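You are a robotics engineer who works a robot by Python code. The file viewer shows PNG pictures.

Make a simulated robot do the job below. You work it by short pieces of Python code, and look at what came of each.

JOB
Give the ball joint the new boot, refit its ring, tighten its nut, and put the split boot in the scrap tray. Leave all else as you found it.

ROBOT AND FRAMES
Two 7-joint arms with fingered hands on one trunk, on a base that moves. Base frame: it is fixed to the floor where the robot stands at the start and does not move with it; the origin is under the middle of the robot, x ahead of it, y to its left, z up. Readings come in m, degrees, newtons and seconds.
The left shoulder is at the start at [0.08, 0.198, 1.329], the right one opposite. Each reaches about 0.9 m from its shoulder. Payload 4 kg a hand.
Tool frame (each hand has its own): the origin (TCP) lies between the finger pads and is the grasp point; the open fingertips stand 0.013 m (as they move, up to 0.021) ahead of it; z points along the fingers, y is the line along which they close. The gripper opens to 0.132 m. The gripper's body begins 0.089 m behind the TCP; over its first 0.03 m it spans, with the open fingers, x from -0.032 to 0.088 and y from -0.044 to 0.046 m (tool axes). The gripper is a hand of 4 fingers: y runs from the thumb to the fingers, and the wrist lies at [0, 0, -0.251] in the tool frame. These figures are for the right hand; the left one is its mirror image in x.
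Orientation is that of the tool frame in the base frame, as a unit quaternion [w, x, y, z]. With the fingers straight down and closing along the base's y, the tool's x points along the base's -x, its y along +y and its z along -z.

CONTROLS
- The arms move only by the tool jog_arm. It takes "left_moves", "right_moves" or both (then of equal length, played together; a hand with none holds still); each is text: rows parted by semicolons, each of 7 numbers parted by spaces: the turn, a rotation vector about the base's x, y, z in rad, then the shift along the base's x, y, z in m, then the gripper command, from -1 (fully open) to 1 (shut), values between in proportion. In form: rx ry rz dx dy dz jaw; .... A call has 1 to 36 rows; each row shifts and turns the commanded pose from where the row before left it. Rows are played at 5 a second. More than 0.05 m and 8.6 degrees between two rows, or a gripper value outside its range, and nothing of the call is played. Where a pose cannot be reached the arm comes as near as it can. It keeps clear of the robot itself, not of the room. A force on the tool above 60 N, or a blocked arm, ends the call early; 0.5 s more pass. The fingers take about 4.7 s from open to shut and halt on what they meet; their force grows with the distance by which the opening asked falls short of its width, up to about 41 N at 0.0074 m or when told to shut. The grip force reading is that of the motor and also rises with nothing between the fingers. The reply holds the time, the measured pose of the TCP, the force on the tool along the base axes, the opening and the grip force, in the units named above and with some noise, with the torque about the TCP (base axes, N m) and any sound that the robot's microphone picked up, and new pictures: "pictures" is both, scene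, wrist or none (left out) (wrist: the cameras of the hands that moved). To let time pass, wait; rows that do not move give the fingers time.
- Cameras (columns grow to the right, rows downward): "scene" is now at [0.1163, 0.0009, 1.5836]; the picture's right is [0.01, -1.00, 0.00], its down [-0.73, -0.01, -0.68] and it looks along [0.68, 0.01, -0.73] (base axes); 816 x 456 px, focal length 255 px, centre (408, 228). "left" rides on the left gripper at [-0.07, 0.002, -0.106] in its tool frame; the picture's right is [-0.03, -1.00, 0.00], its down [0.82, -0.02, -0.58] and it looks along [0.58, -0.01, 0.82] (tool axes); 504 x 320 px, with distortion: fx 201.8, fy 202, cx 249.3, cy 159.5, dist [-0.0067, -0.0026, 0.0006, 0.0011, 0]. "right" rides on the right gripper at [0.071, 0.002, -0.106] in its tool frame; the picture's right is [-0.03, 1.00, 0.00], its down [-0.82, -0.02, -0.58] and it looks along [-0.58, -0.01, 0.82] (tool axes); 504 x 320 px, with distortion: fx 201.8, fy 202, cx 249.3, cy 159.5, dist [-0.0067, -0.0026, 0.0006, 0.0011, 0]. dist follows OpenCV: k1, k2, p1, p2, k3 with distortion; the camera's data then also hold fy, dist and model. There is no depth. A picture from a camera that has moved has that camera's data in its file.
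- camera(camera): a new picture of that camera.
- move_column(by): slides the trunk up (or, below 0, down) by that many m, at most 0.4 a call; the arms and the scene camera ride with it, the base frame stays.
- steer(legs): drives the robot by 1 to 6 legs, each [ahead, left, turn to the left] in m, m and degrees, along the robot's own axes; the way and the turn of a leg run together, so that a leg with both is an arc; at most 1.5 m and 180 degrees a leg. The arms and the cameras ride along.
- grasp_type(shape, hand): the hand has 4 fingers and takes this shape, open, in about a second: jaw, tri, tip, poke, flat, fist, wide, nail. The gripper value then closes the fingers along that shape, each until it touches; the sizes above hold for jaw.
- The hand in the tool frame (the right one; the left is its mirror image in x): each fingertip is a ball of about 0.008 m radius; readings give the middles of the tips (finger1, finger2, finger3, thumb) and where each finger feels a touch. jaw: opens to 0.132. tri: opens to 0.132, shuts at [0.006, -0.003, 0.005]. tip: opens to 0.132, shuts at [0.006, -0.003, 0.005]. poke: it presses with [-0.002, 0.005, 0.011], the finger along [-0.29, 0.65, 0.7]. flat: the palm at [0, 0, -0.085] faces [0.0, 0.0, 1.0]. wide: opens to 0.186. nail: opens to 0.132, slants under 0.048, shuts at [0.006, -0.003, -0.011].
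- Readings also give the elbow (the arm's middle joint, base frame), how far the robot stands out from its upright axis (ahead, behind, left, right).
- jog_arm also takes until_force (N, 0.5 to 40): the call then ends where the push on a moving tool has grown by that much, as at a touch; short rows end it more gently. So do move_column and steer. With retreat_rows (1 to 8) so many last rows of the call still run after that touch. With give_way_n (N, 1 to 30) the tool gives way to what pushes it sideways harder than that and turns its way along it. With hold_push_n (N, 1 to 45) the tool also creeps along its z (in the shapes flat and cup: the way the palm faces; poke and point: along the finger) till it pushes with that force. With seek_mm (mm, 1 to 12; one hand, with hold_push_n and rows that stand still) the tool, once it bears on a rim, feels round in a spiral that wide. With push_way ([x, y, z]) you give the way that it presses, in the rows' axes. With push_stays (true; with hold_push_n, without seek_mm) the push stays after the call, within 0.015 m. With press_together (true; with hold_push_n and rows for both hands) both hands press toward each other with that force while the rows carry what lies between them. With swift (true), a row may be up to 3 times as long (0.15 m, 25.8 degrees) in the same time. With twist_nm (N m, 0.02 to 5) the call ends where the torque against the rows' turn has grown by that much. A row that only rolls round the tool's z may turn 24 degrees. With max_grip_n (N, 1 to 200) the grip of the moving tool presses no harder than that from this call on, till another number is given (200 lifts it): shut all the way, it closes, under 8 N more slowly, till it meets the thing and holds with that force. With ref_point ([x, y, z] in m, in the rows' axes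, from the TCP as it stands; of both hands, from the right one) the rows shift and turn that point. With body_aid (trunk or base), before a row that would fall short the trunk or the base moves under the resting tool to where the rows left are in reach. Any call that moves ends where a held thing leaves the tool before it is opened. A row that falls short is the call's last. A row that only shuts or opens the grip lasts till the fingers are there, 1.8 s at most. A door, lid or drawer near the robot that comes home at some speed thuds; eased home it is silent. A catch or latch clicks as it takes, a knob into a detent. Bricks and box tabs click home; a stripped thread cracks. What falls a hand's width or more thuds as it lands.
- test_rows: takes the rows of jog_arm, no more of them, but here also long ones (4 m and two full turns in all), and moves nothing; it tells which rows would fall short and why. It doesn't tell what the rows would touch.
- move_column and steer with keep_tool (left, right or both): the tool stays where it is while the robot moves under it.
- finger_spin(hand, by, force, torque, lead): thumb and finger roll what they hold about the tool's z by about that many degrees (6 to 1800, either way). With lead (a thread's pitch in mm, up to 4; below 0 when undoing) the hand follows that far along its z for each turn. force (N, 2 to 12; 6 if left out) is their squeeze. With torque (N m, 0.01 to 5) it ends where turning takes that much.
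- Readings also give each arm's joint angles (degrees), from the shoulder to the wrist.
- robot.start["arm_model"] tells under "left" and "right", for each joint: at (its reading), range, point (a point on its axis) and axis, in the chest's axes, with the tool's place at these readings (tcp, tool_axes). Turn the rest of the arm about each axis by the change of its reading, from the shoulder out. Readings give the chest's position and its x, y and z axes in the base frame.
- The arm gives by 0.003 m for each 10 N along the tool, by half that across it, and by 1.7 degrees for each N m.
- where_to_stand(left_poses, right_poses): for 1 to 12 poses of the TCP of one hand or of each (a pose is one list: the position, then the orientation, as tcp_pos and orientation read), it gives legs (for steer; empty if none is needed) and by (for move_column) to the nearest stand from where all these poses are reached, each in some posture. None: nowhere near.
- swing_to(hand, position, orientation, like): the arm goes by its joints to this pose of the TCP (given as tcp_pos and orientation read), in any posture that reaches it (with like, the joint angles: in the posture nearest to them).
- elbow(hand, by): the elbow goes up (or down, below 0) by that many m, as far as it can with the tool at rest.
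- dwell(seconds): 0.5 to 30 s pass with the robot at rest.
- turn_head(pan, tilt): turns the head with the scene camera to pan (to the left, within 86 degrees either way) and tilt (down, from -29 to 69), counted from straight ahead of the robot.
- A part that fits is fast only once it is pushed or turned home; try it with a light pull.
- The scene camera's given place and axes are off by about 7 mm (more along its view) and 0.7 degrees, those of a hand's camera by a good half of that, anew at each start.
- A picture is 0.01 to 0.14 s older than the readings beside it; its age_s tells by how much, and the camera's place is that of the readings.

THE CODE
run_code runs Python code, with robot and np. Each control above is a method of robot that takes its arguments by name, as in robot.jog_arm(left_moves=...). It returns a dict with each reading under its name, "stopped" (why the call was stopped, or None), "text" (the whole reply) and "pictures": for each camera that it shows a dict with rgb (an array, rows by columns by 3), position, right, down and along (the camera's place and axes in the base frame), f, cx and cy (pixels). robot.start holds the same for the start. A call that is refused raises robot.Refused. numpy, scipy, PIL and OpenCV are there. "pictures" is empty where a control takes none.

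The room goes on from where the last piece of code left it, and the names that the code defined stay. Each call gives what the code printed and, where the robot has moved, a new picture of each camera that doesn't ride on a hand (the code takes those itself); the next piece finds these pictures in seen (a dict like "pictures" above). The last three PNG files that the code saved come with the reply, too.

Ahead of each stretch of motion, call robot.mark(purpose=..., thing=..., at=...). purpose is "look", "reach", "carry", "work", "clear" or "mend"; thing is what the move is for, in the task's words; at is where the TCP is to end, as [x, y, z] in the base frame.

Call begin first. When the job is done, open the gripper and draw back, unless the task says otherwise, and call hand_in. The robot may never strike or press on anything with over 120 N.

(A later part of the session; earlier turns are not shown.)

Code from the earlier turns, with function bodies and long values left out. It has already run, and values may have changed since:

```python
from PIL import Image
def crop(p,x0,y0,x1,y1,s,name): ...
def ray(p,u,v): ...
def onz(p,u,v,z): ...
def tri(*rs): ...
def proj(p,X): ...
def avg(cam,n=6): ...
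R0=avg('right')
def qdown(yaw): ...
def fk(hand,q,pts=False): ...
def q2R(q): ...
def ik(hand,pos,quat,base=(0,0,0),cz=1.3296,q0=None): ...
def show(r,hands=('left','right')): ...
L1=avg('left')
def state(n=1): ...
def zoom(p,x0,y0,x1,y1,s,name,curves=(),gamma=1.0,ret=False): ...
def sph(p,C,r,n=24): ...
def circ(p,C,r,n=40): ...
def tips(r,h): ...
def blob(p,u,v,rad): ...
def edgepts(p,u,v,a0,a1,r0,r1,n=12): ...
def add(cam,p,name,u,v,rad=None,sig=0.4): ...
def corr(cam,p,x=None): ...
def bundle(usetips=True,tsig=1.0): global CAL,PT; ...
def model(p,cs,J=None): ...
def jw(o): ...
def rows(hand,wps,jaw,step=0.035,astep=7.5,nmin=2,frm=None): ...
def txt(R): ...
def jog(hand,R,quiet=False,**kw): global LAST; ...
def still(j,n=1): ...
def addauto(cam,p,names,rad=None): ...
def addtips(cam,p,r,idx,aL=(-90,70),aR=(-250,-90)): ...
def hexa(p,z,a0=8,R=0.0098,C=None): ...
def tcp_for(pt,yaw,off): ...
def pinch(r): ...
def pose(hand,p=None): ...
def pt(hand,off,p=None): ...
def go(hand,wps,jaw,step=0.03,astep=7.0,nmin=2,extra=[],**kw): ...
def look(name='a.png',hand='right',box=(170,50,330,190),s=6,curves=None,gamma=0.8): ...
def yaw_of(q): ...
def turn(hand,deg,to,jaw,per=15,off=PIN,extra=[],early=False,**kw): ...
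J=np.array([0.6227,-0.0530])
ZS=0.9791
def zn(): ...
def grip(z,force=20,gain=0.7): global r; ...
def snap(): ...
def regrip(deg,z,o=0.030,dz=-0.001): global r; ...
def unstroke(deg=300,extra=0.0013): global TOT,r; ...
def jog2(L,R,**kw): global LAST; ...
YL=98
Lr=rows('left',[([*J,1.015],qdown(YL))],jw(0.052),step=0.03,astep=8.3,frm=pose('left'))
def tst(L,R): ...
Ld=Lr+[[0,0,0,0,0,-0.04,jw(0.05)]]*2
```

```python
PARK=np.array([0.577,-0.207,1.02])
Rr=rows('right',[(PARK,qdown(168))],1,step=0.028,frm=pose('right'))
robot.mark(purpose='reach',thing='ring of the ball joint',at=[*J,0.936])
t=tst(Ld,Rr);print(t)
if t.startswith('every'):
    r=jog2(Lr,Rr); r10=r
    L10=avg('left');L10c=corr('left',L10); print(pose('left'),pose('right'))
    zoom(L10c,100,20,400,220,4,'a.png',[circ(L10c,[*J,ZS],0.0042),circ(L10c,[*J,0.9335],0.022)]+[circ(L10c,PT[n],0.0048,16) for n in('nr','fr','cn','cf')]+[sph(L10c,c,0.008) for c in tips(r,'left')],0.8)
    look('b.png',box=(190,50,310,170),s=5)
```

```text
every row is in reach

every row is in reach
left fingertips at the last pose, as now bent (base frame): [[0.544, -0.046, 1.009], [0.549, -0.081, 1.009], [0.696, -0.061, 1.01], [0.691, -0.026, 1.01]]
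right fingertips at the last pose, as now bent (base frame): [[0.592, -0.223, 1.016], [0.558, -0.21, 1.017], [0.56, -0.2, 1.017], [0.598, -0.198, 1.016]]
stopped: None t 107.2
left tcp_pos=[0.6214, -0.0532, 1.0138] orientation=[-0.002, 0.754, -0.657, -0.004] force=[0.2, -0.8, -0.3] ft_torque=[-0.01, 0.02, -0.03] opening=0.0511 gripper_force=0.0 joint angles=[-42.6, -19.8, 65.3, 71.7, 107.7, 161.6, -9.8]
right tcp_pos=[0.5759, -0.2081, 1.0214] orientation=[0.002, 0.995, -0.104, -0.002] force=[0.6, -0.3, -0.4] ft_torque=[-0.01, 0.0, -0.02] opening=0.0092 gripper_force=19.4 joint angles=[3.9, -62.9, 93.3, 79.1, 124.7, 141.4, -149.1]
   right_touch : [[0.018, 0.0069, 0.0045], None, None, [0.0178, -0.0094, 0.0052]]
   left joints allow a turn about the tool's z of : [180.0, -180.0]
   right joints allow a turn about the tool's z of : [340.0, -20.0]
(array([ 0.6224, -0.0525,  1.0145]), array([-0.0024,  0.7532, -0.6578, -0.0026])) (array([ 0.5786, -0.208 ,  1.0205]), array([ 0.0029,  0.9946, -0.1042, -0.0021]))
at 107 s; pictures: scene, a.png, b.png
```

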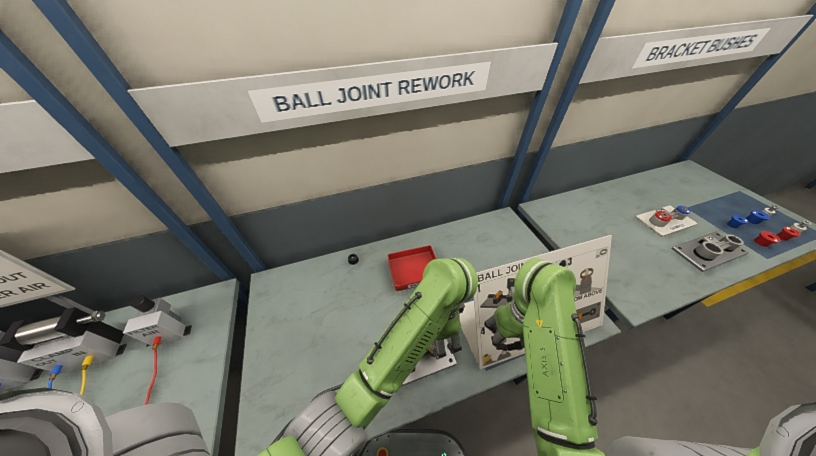

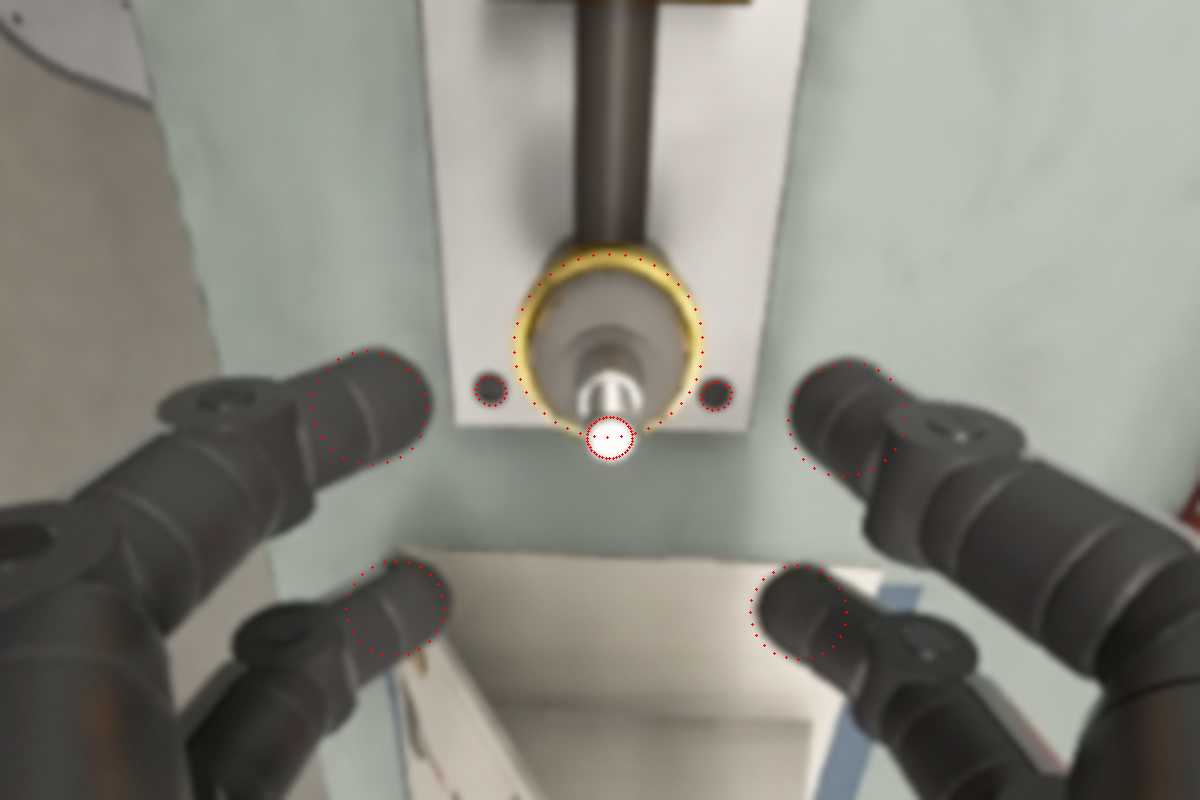

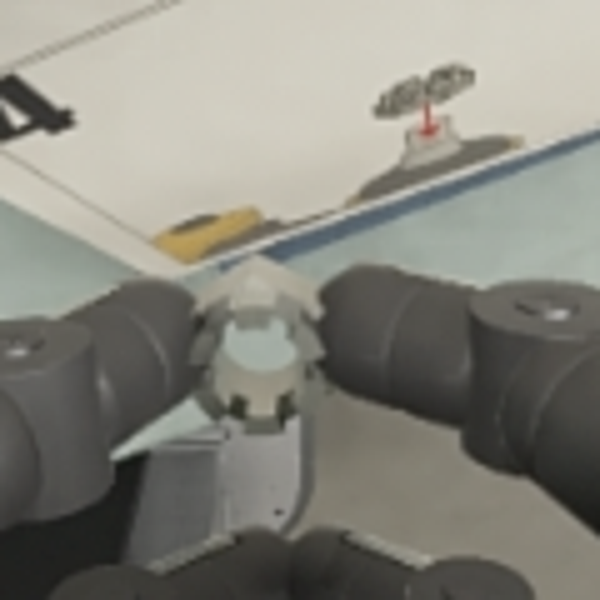

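```python
R10=avg('right');R10c=corr('right',R10);R0c=corr('right',R0);L1c=corr('left',L1)
cs=[(0.9335,0.022),(0.9245,0.022),(0.9478,0.0105)]
zoom(R10c,0,0,504,320,2.5,'a.png',model(R10c,cs,J));zoom(L1c,390,58,484,115,12,'b.png',model(L1c,cs,J));zoom(R0c,275,225,335,290,14,'c.png',model(R0c,cs,J));
```

```text
at 107 s; pictures: a.png, b.png, c.png
```

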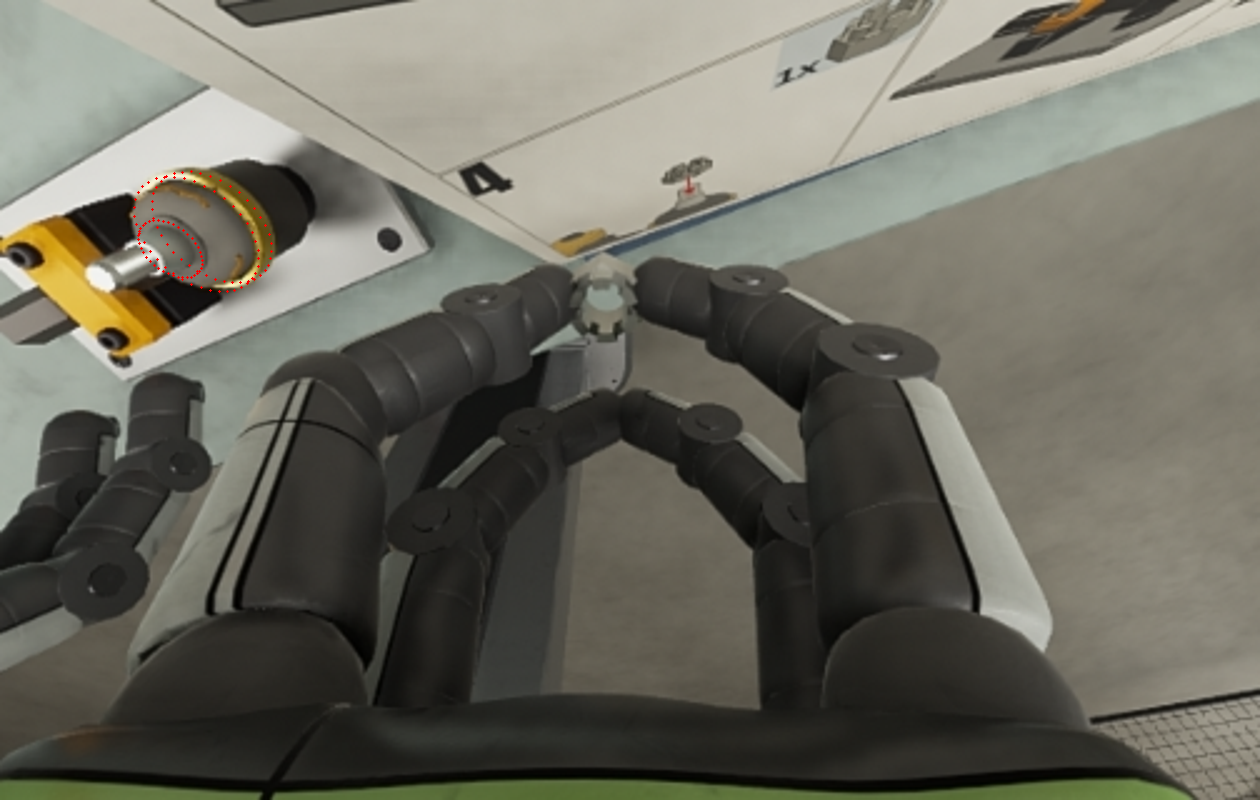

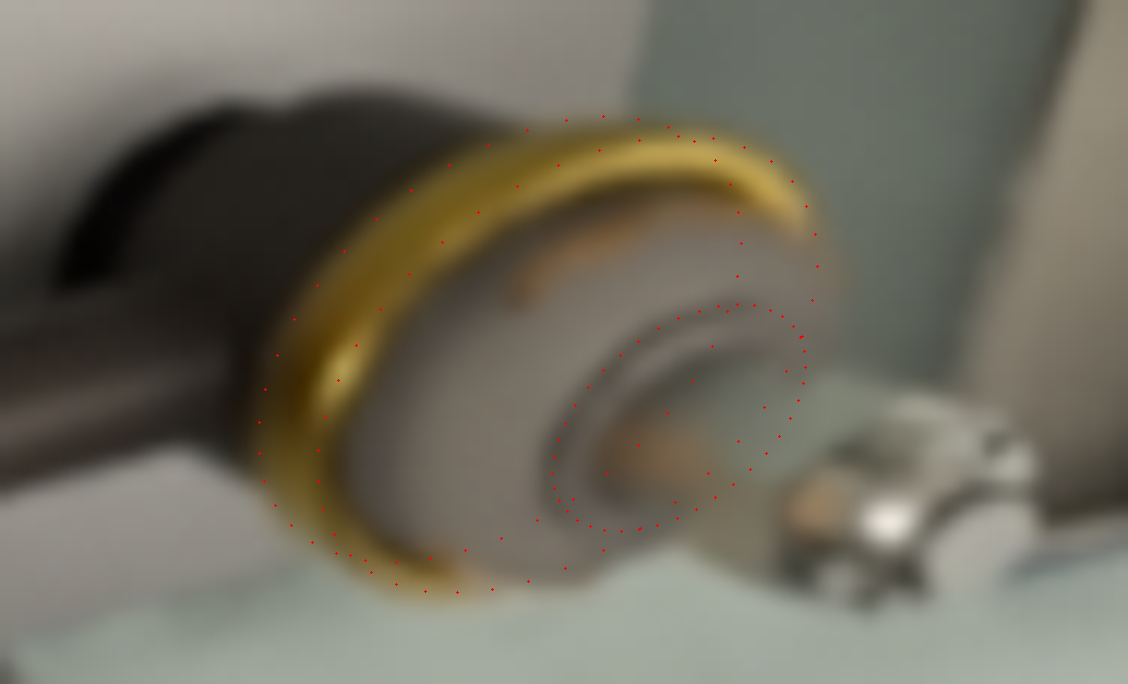

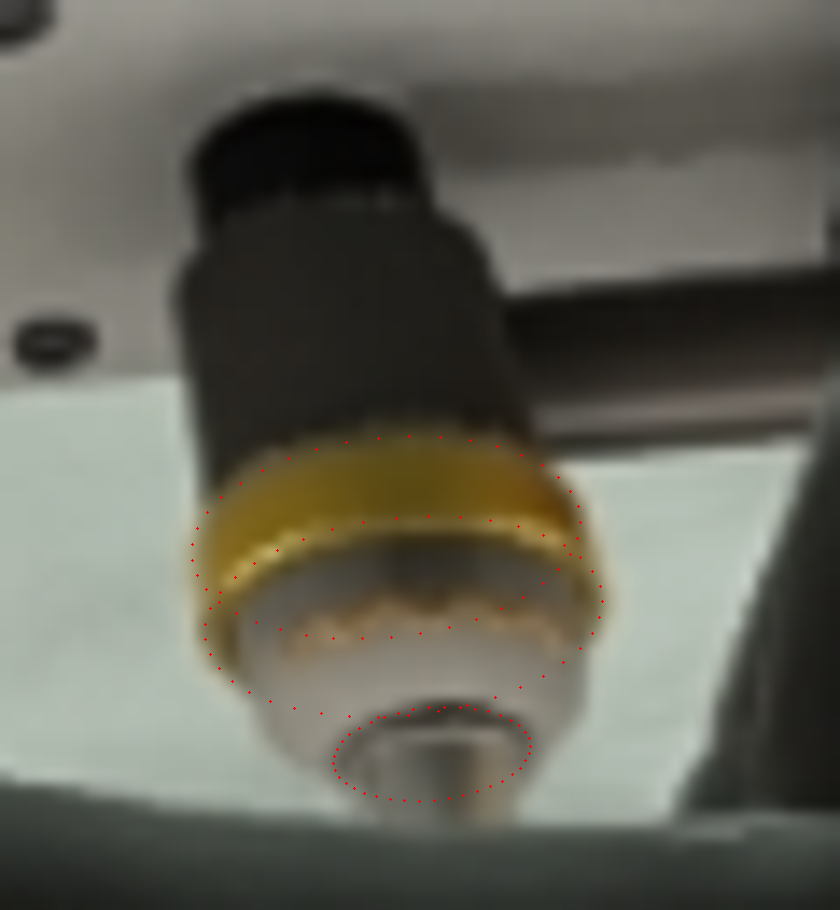

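```python
J=np.array([0.6224,-0.0531])
LC=np.array([0,0,0.005])
a,q=pose('left'); d=np.array([*J,0.9352])-a
w=np.array([.12,.2,.2,.18,.12,.08,.06,.04])
r=jog('left',[[0,0,0,*(d*k),jw(0.051)] for k in w])
print(pose('left'))
def both(name='a.png',cs=(),cl=None):
    pl=corr('left',avg('left',3)); pr=corr('right',avg('right',3))
    A=zoom(pl,180,85,325,215,6,None,model(pl,cs,J)+(cl(pl) if cl else []),0.7); B=zoom(pr,10,35,140,165,6,None,model(pr,cs,J),0.7)
    Image.fromarray(np.hstack([np.array(A),np.array(B)])).save(name); return pl,pr
both();
```

```text
stopped: None t 109.3
left tcp_pos=[0.6208, -0.0547, 0.935] orientation=[-0.002, 0.754, -0.657, -0.004] force=[-0.1, 0.4, 0.5] ft_torque=[-0.02, -0.01, 0.0] opening=0.0511 gripper_force=0.1 joint angles=[-42.7, -15.8, 48.7, 75.7, 125.9, 139.9, 8.5]
   right_touch : [[0.0178, 0.0067, 0.0041], None, None, [0.0181, -0.0096, 0.0048]]
   left joints allow a turn about the tool's z of : [190.0, -180.0]
 tips [[-0.0182, 0.0339, 0.0053], [0.0181, 0.0346, 0.0051], [0.0181, -0.0337, 0.0058], [-0.0183, -0.0344, 0.0042]]
(array([ 0.622 , -0.0536,  0.9367]), array([-0.0027,  0.754 , -0.6569, -0.0022]))
at 109 s; pictures: scene, a.png
```

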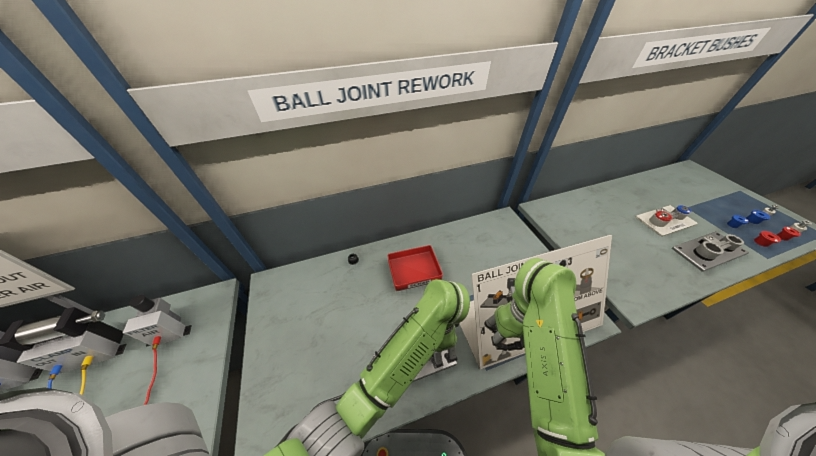

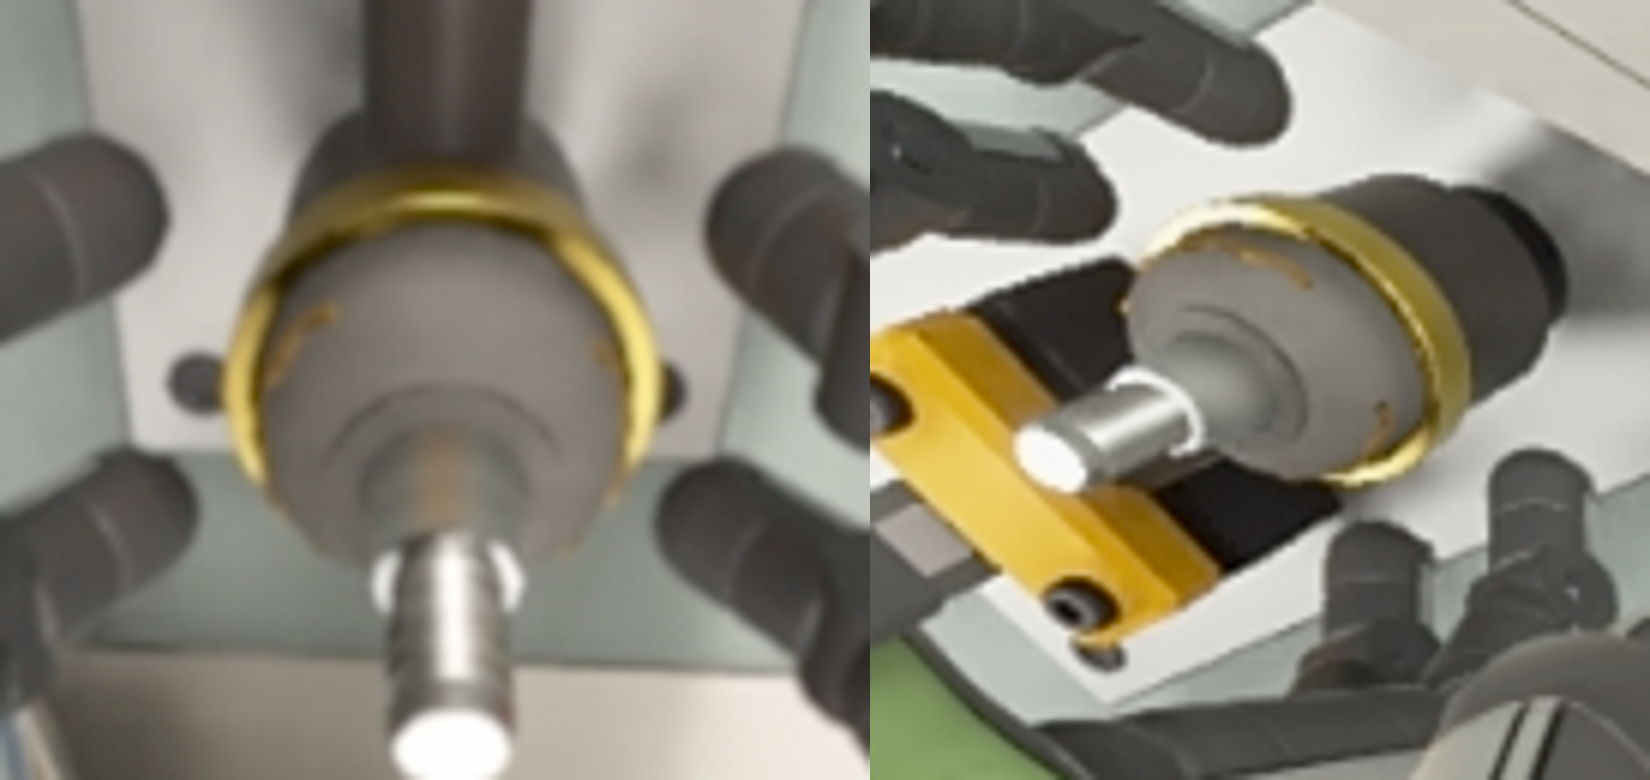

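```python
RREF=corr('right',avg('right',6))
r=jog('left',[[0,0,0,0.0003,0.0003,-0.001,jw(0.04)]]+still(1),max_grip_n=30)
print(pose('left')); both();
```

```text
stopped: None t 111.2
left tcp_pos=[0.621, -0.0514, 0.9318] orientation=[-0.002, 0.754, -0.657, -0.002] force=[-0.7, 3.6, 0.4] ft_torque=[-0.13, -0.01, -0.06] opening=0.0252 gripper_force=30.1 joint angles=[-42.6, -15.9, 48.1, 76.1, 126.6, 139.1, 8.9]
   left_touch : [[-0.0151, 0.0142, 0.0039], [0.0158, 0.0155, 0.0031], [0.016, -0.0181, 0.0052], [-0.0171, -0.0119, 0.0026]]
   right_touch : [[0.0174, 0.007, 0.0044], None, None, [0.0183, -0.0099, 0.0054]]
   left joints allow a turn about the tool's z of : [190.0, -180.0]
 tips [[-0.0178, 0.0175, 0.0036], [0.0183, 0.0194, 0.0037], [0.0184, -0.0209, 0.0052], [-0.0206, -0.0145, 0.0024]]
(array([ 0.6215, -0.0526,  0.9334]), array([-0.001 ,  0.753 , -0.658 , -0.0009]))
at 111 s; pictures: scene, a.png
```

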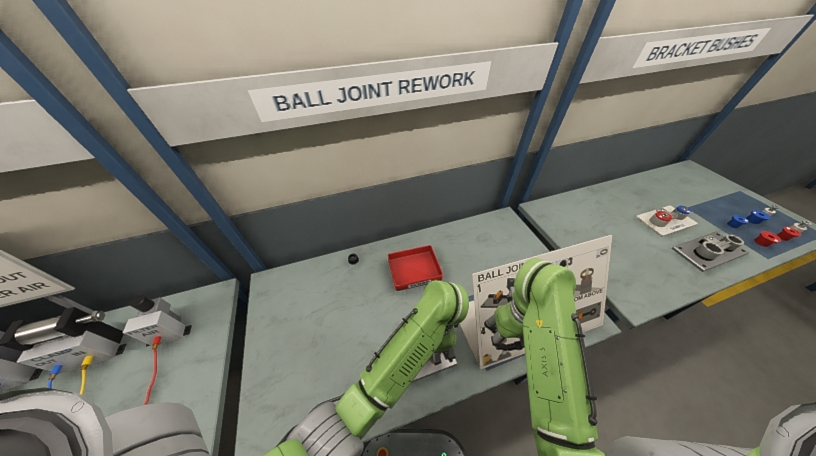

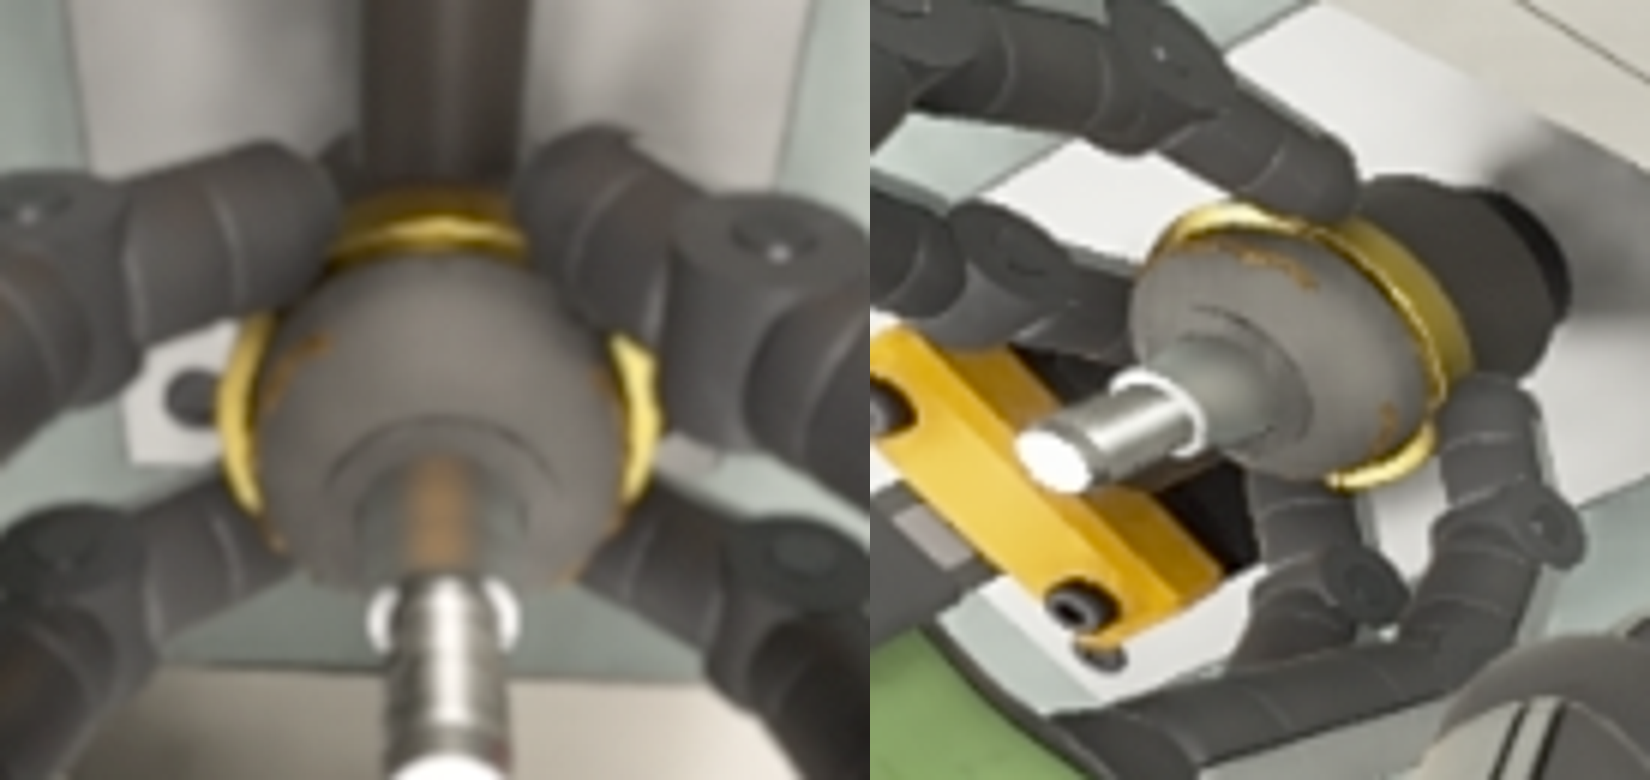

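```python
RING_POSE=pose('left')
robot.mark(purpose='work',thing='ring of the ball joint',at=[*J,0.955])
r=jog('left',[[0,0,0,0.0002,-0.0005,0.002,1]]*2+[[0,0,0,0,0,0.003,1]]*5,until_force=40)
print(pose('left')); both();
```

```text
stopped: None t 113.1
left tcp_pos=[0.6203, -0.054, 0.9526] orientation=[-0.002, 0.753, -0.658, -0.003] force=[0.6, -0.6, 0.0] ft_torque=[0.02, -0.03, -0.02] opening=0.0244 gripper_force=25.5 joint angles=[-42.7, -16.7, 52.3, 74.9, 122.9, 143.8, 5.5]
   left_touch : [[-0.0151, 0.0138, 0.0027], [0.0163, 0.0168, 0.0046], [0.0157, -0.0187, 0.0053], [-0.017, -0.0114, 0.0037]]
   right_touch : [[0.0178, 0.0067, 0.0038], None, None, [0.0181, -0.0098, 0.0052]]
   left joints allow a turn about the tool's z of : [190.0, -180.0]
   heard : pop
 tips [[-0.0181, 0.0155, 0.003], [0.0183, 0.0194, 0.0037], [0.0181, -0.0218, 0.0043], [-0.0201, -0.0146, 0.0028]]
(array([ 0.6229, -0.0549,  0.9541]), array([-0.0021,  0.7531, -0.6579, -0.0021]))
at 113 s; pictures: scene, a.png
```

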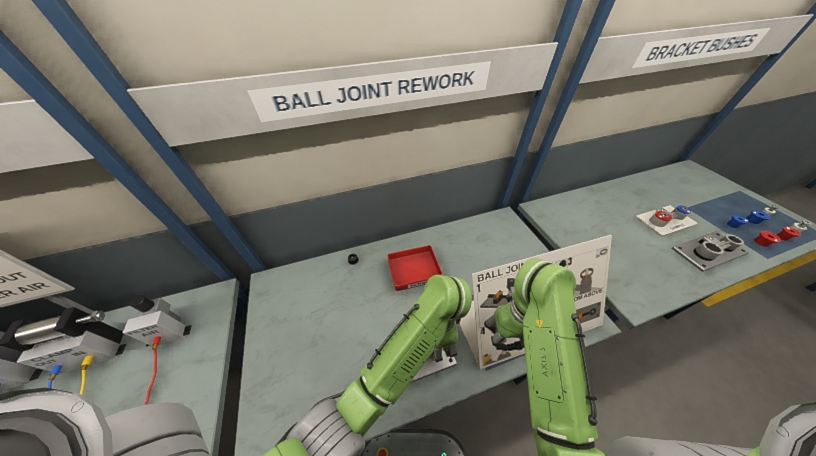

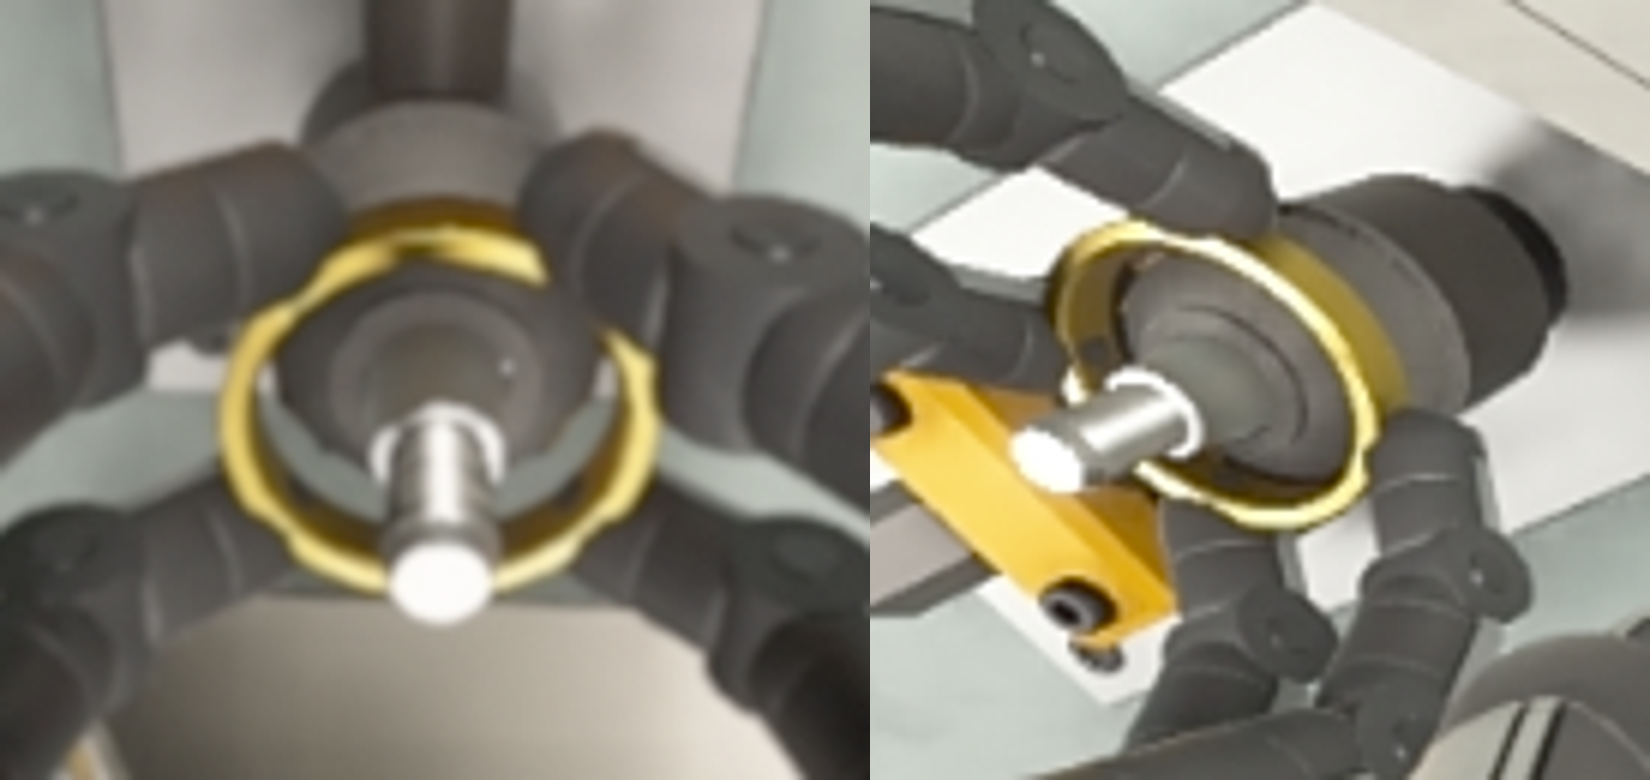

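```python
RB=np.array([0.755,0.03])
robot.mark(purpose='carry',thing='ring of the ball joint',at=[*RB,0.877])
Q=qdown(YL)
R=rows('left',[([*J,1.002],Q),([J[0]+0.02,J[1]+0.012,1.014],Q),([J[0]+0.06,J[1]+0.04,1.005],Q),([RB[0]-0.012,RB[1]-0.008,0.94],Q),([*RB,0.897],Q)],1,step=0.025,frm=pose('left'))
print(robot.test_rows(left_moves=txt(R))['text'][:200])
r=jog('left',R); print(pose('left'))
r=jog('left',[[0,0,0,0,0,-0.004,1]]*3+[[0,0,0,0,0,-0.002,1]]*7,until_force=3)
print(pose('left')); both();
```

```text
every row is in reach
left fingertips at the last pose, as now bent (base frame): [[0.735, 0.046, 0.893], [0.736, 0.009, 0.892], [0.777, 0.015, 0.891], [0.765, 0.052, 0.893]]
stopped: None t 117.0
left tcp_pos=[0.7534, 0.0299, 0.8953] orientation=[0.003, 0.755, -0.655, 0.001] force=[-0.6, 0.0, -0.2] ft_torque=[0.0, -0.01, 0.01] opening=0.0235 gripper_force=29.7 joint angles=[-20.3, -5.7, 40.2, 65.1, 137.2, 123.5, -2.4]
   left_touch : [[-0.0151, 0.0126, 0.0028], [0.0162, 0.0167, 0.0041], [0.0162, -0.0188, 0.0053], [-0.0158, -0.0122, 0.0043]]
   right_touch : [[0.0188, 0.0071, 0.0043], None, None, [0.0175, -0.0101, 0.0051]]
   left joints allow a turn about the tool's z of : [180.0, -180.0]
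 tips [[-0.0181, 0.0155, 0.003], [0.0183, 0.0194, 0.0037], [0.0181, -0.0218, 0.0043], [-0.0189, -0.0147, 0.0041]]
(array([0.7556, 0.0296, 0.8957]), array([ 0.0015,  0.7565, -0.6539,  0.0011]))
stopped: stopped in row 10 (left hand): the force on the tool changed by as much as was asked; the commanded pose now lies on the row's line, as far along as the tool got t 119.6
left tcp_pos=[0.7529, 0.0291, 0.8732] orientation=[0.003, 0.755, -0.655, 0.001] force=[1.1, -0.2, 0.1] ft_torque=[0.01, -0.02, -0.04] opening=0.0235 gripper_force=30.2 joint angles=[-20.4, -4.4, 36.7, 64.1, 140.1, 118.6, 0.5]
   left_touch : [[-0.0154, 0.0143, 0.0042], [0.0162, 0.0169, 0.0042], [0.0156, -0.018, 0.0034], [-0.0162, -0.0129, 0.0037]]
   right_touch : [[0.0177, 0.0066, 0.0049], None, None, [0.0179, -0.0095, 0.005]]
   left joints allow a turn about the tool's z of : [180.0, -170.0]
   stopped in row 10 (left hand) : the force on the tool changed by as much as was asked; the commanded pose now lies on the row's line, as far along as the tool got
 tips [[-0.018, 0.0162, 0.0047], [0.0183, 0.0194, 0.0037], [0.018, -0.02, 0.0043], [-0.0195, -0.0156, 0.0042]]
(array([0.7556, 0.0295, 0.8747]), array([ 0.0018,  0.7567, -0.6537,  0.001 ]))
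at 120 s; pictures: scene, a.png
```

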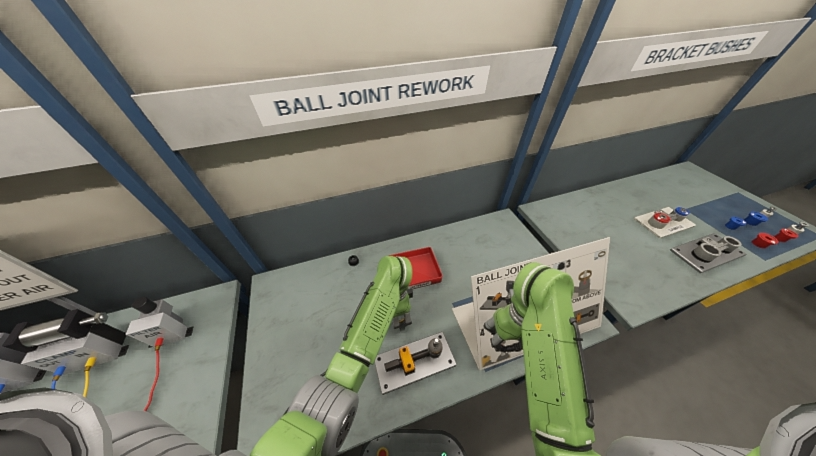

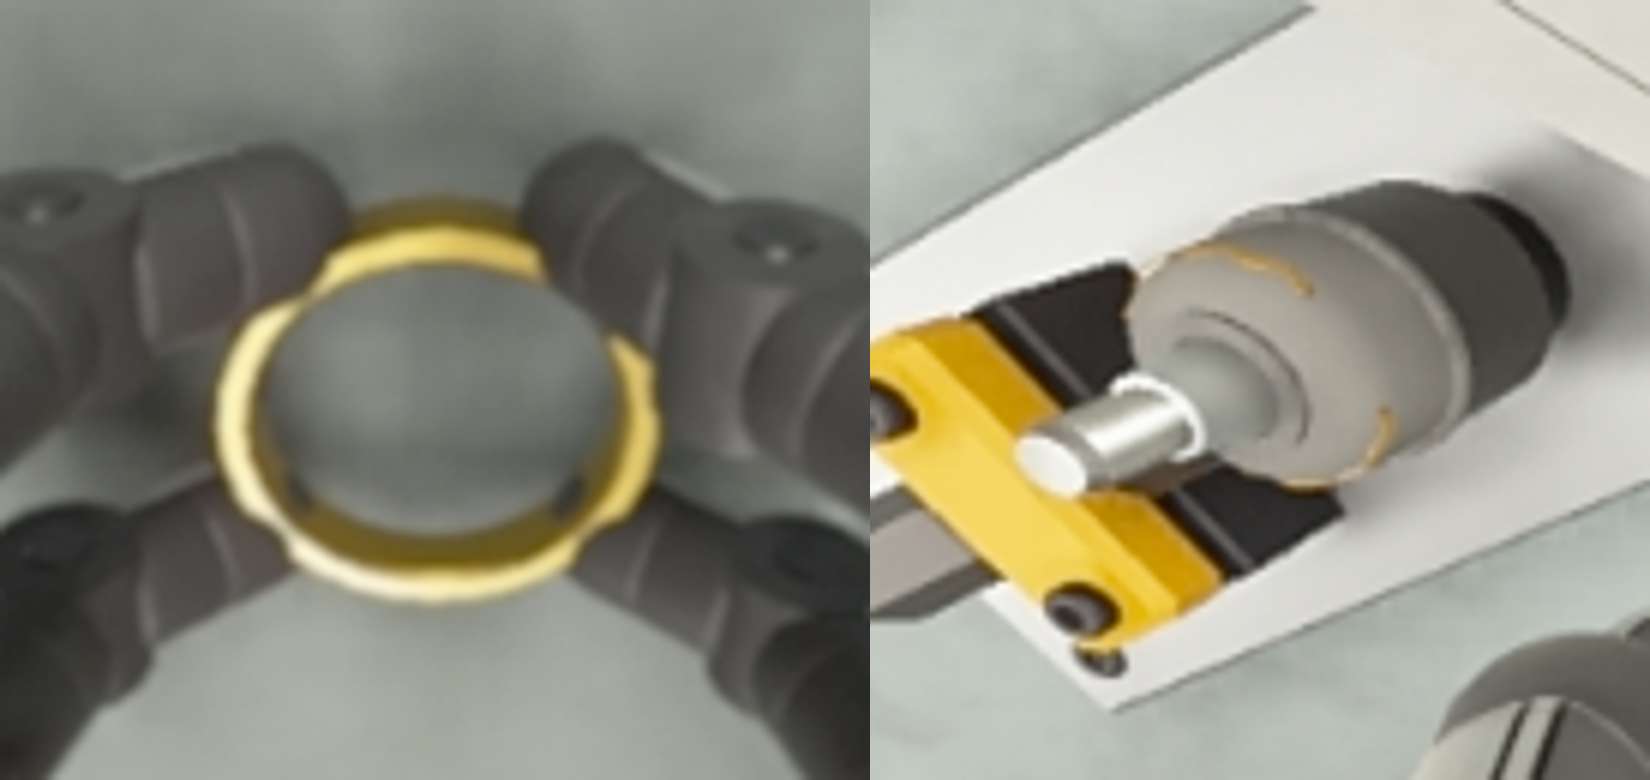

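```python
RING_DOWN=pose('left')
robot.mark(purpose='clear',thing='ring of the ball joint',at=[*RB,0.90])
r=jog('left',[[0,0,0,0,0,0,jw(0.044)]]); print(pose('left'))
LR1,_=both(cl=lambda p:[circ(p,[0.7555,0.0285,0.872],0.022)]);
```

```text
stopped: None t 121.1
left tcp_pos=[0.7525, 0.0295, 0.8745] orientation=[0.003, 0.755, -0.655, 0.001] force=[-1.1, 0.9, 3.3] ft_torque=[-0.02, 0.09, -0.03] opening=0.0478 gripper_force=0.0 joint angles=[-20.4, -4.4, 36.8, 64.1, 140.0, 118.8, 0.3]
   left_mean force : [-0.06, 0.13, 1.12]
   left_touch : [[-0.0205, 0.03, 0.0154], [0.017, 0.036, 0.0159], [0.017, -0.0373, 0.0143], None]
   right_mean force : [0.09, -0.08, -0.16]
   right_touch : [[0.0179, 0.0076, 0.0045], None, None, [0.0174, -0.0101, 0.0057]]
   left joints allow a turn about the tool's z of : [180.0, -170.0]
 tips [[-0.0185, 0.0303, 0.0045], [0.0176, 0.035, 0.0058], [0.0179, -0.0363, 0.005], [-0.0198, -0.0296, 0.005]]
(array([0.754 , 0.029 , 0.8757]), array([ 0.0018,  0.7562, -0.6543,  0.0013]))
at 121 s; pictures: scene, a.png
```

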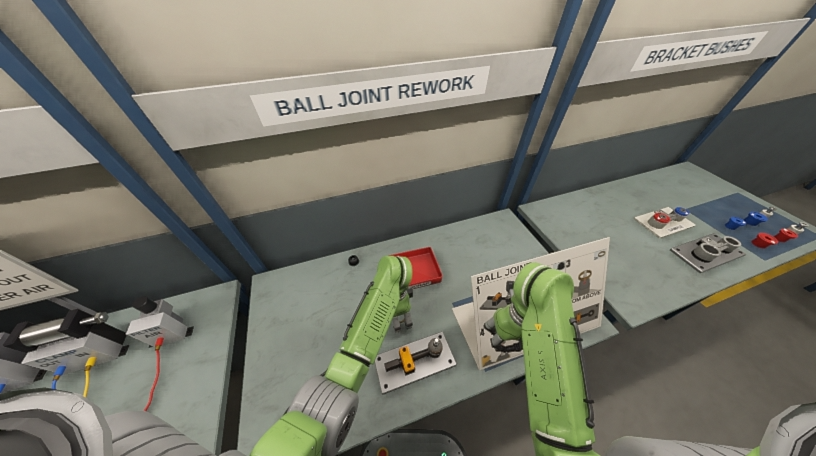

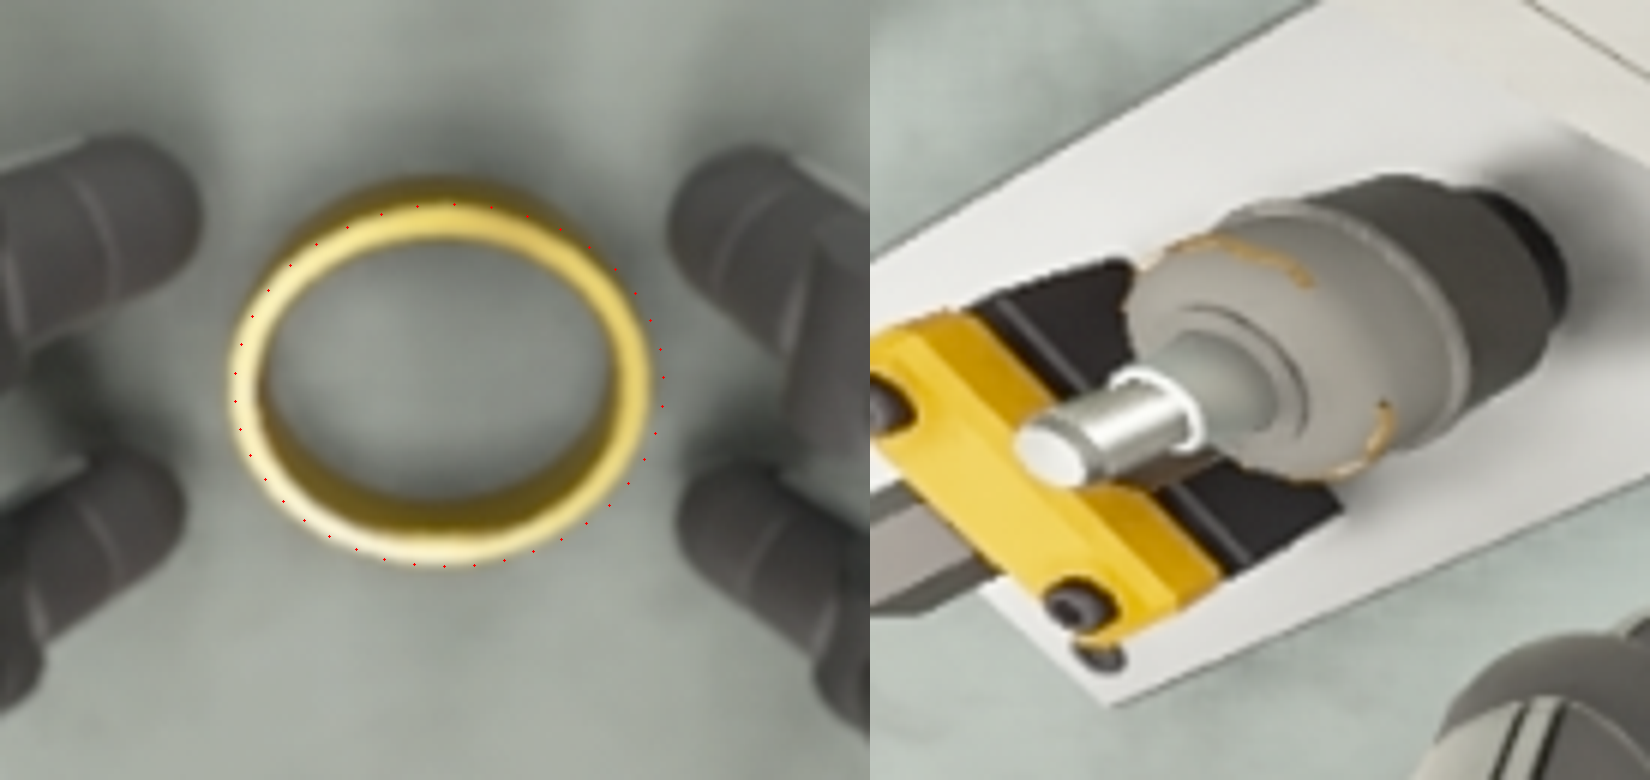

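```python
RB=np.array([0.7547,0.0287]); OLDREF=corr('right',avg('right',6))
robot.mark(purpose='reach',thing='split boot',at=[*J,0.9365])
R=rows('left',[([*RB,0.90],Q),([RB[0]-0.015,RB[1]-0.01,0.95],Q),([J[0]+0.06,J[1]+0.04,1.0],Q),([J[0]+0.015,J[1]+0.01,1.008],Q),([*J,0.998],Q),([*J,0.975],Q)],jw(0.046),step=0.025,frm=pose('left'))
r=jog('left',R); print(pose('left'))
r=go('left',[([*J,0.9365],Q)],jw(0.046),step=0.008,until_force=6); print(pose('left')); both();
```

```text
stopped: None t 124.0
left tcp_pos=[0.6227, -0.0514, 0.9722] orientation=[-0.003, 0.753, -0.658, -0.001] force=[0.3, -0.5, -0.5] ft_torque=[0.06, -0.01, -0.01] opening=0.0457 gripper_force=0.0 joint angles=[-42.5, -19.3, 57.9, 72.3, 122.6, 144.2, 4.9]
   right_touch : [[0.0184, 0.0068, 0.005], None, None, [0.0182, -0.0098, 0.0043]]
   left joints allow a turn about the tool's z of : [190.0, -180.0]
 tips [[-0.0184, 0.0312, 0.0048], [0.0177, 0.0309, 0.005], [0.0188, -0.0303, 0.005], [-0.0195, -0.0307, 0.0046]]
(array([ 0.6218, -0.0529,  0.9743]), array([-0.0029,  0.753 , -0.658 , -0.001 ]))
stopped: None t 126.1
left tcp_pos=[0.6221, -0.0539, 0.9352] orientation=[0.001, 0.756, -0.655, 0.0] force=[-0.4, -1.0, 0.5] ft_torque=[-0.02, 0.02, 0.02] opening=0.0457 gripper_force=0.0 joint angles=[-42.2, -16.7, 49.1, 74.3, 129.4, 135.5, 11.7]
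   right_touch : [[0.0177, 0.0072, 0.0054], None, None, [0.0177, -0.0095, 0.0046]]
   left joints allow a turn about the tool's z of : [200.0, -170.0]
 tips [[-0.0184, 0.0312, 0.0048], [0.0177, 0.0309, 0.005], [0.0188, -0.0303, 0.005], [-0.0195, -0.0307, 0.0046]]
(array([ 0.6236, -0.0534,  0.9346]), array([ 0.0012,  0.7568, -0.6537,  0.0003]))
at 126 s; pictures: scene, a.png
```

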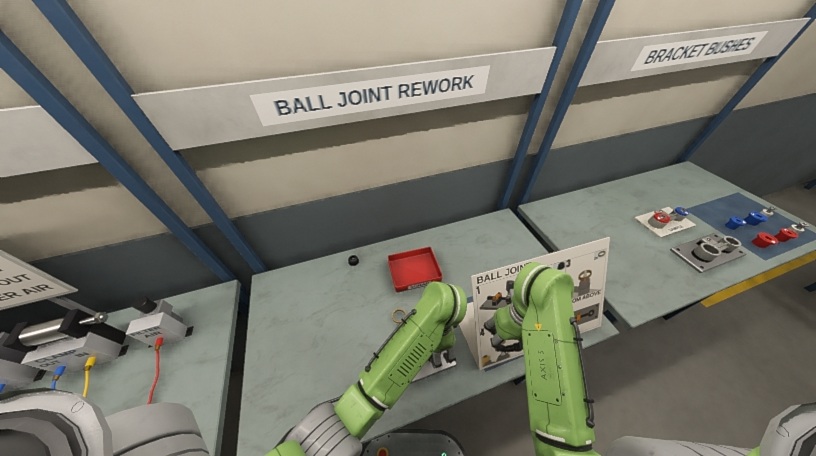

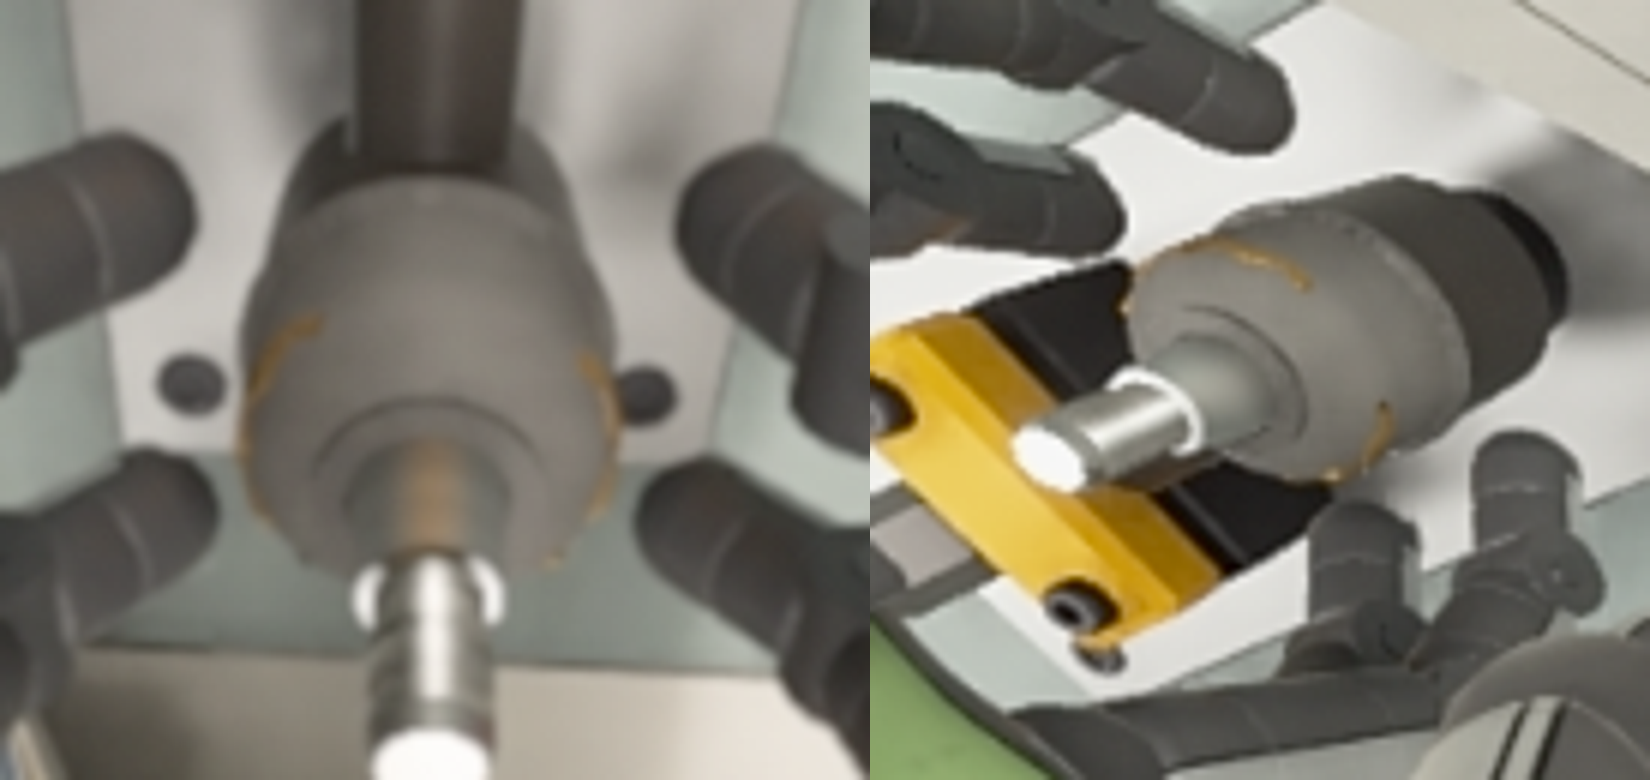

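```python
r=jog('left',[[0,0,0,-0.0005,0,0.001,jw(0.034)]]+still(1),max_grip_n=18)
print(pose('left')); both();
```

```text
stopped: None t 128.0
left tcp_pos=[0.6216, -0.0543, 0.9355] orientation=[0.004, 0.756, -0.654, 0.001] force=[-0.8, 0.6, -0.1] ft_torque=[-0.12, 0.04, -0.03] opening=0.0168 gripper_force=16.1 joint angles=[-42.2, -16.8, 49.1, 74.5, 129.7, 135.4, 11.8]
   left_touch : [[-0.0142, 0.014, 0.0101], [0.0136, 0.0138, 0.0115], [0.0142, -0.0149, 0.0118], [-0.0151, -0.0093, 0.0049]]
   right_touch : [[0.0181, 0.007, 0.0055], None, None, [0.0179, -0.0105, 0.0053]]
   left joints allow a turn about the tool's z of : [200.0, -170.0]
 tips [[-0.0172, 0.015, 0.0049], [0.0182, 0.0158, 0.0052], [0.0185, -0.0167, 0.0047], [-0.0185, -0.0125, 0.0043]]
(array([ 0.6228, -0.0531,  0.9356]), array([ 0.0026,  0.7556, -0.655 ,  0.0014]))
at 128 s; pictures: scene, a.png
```

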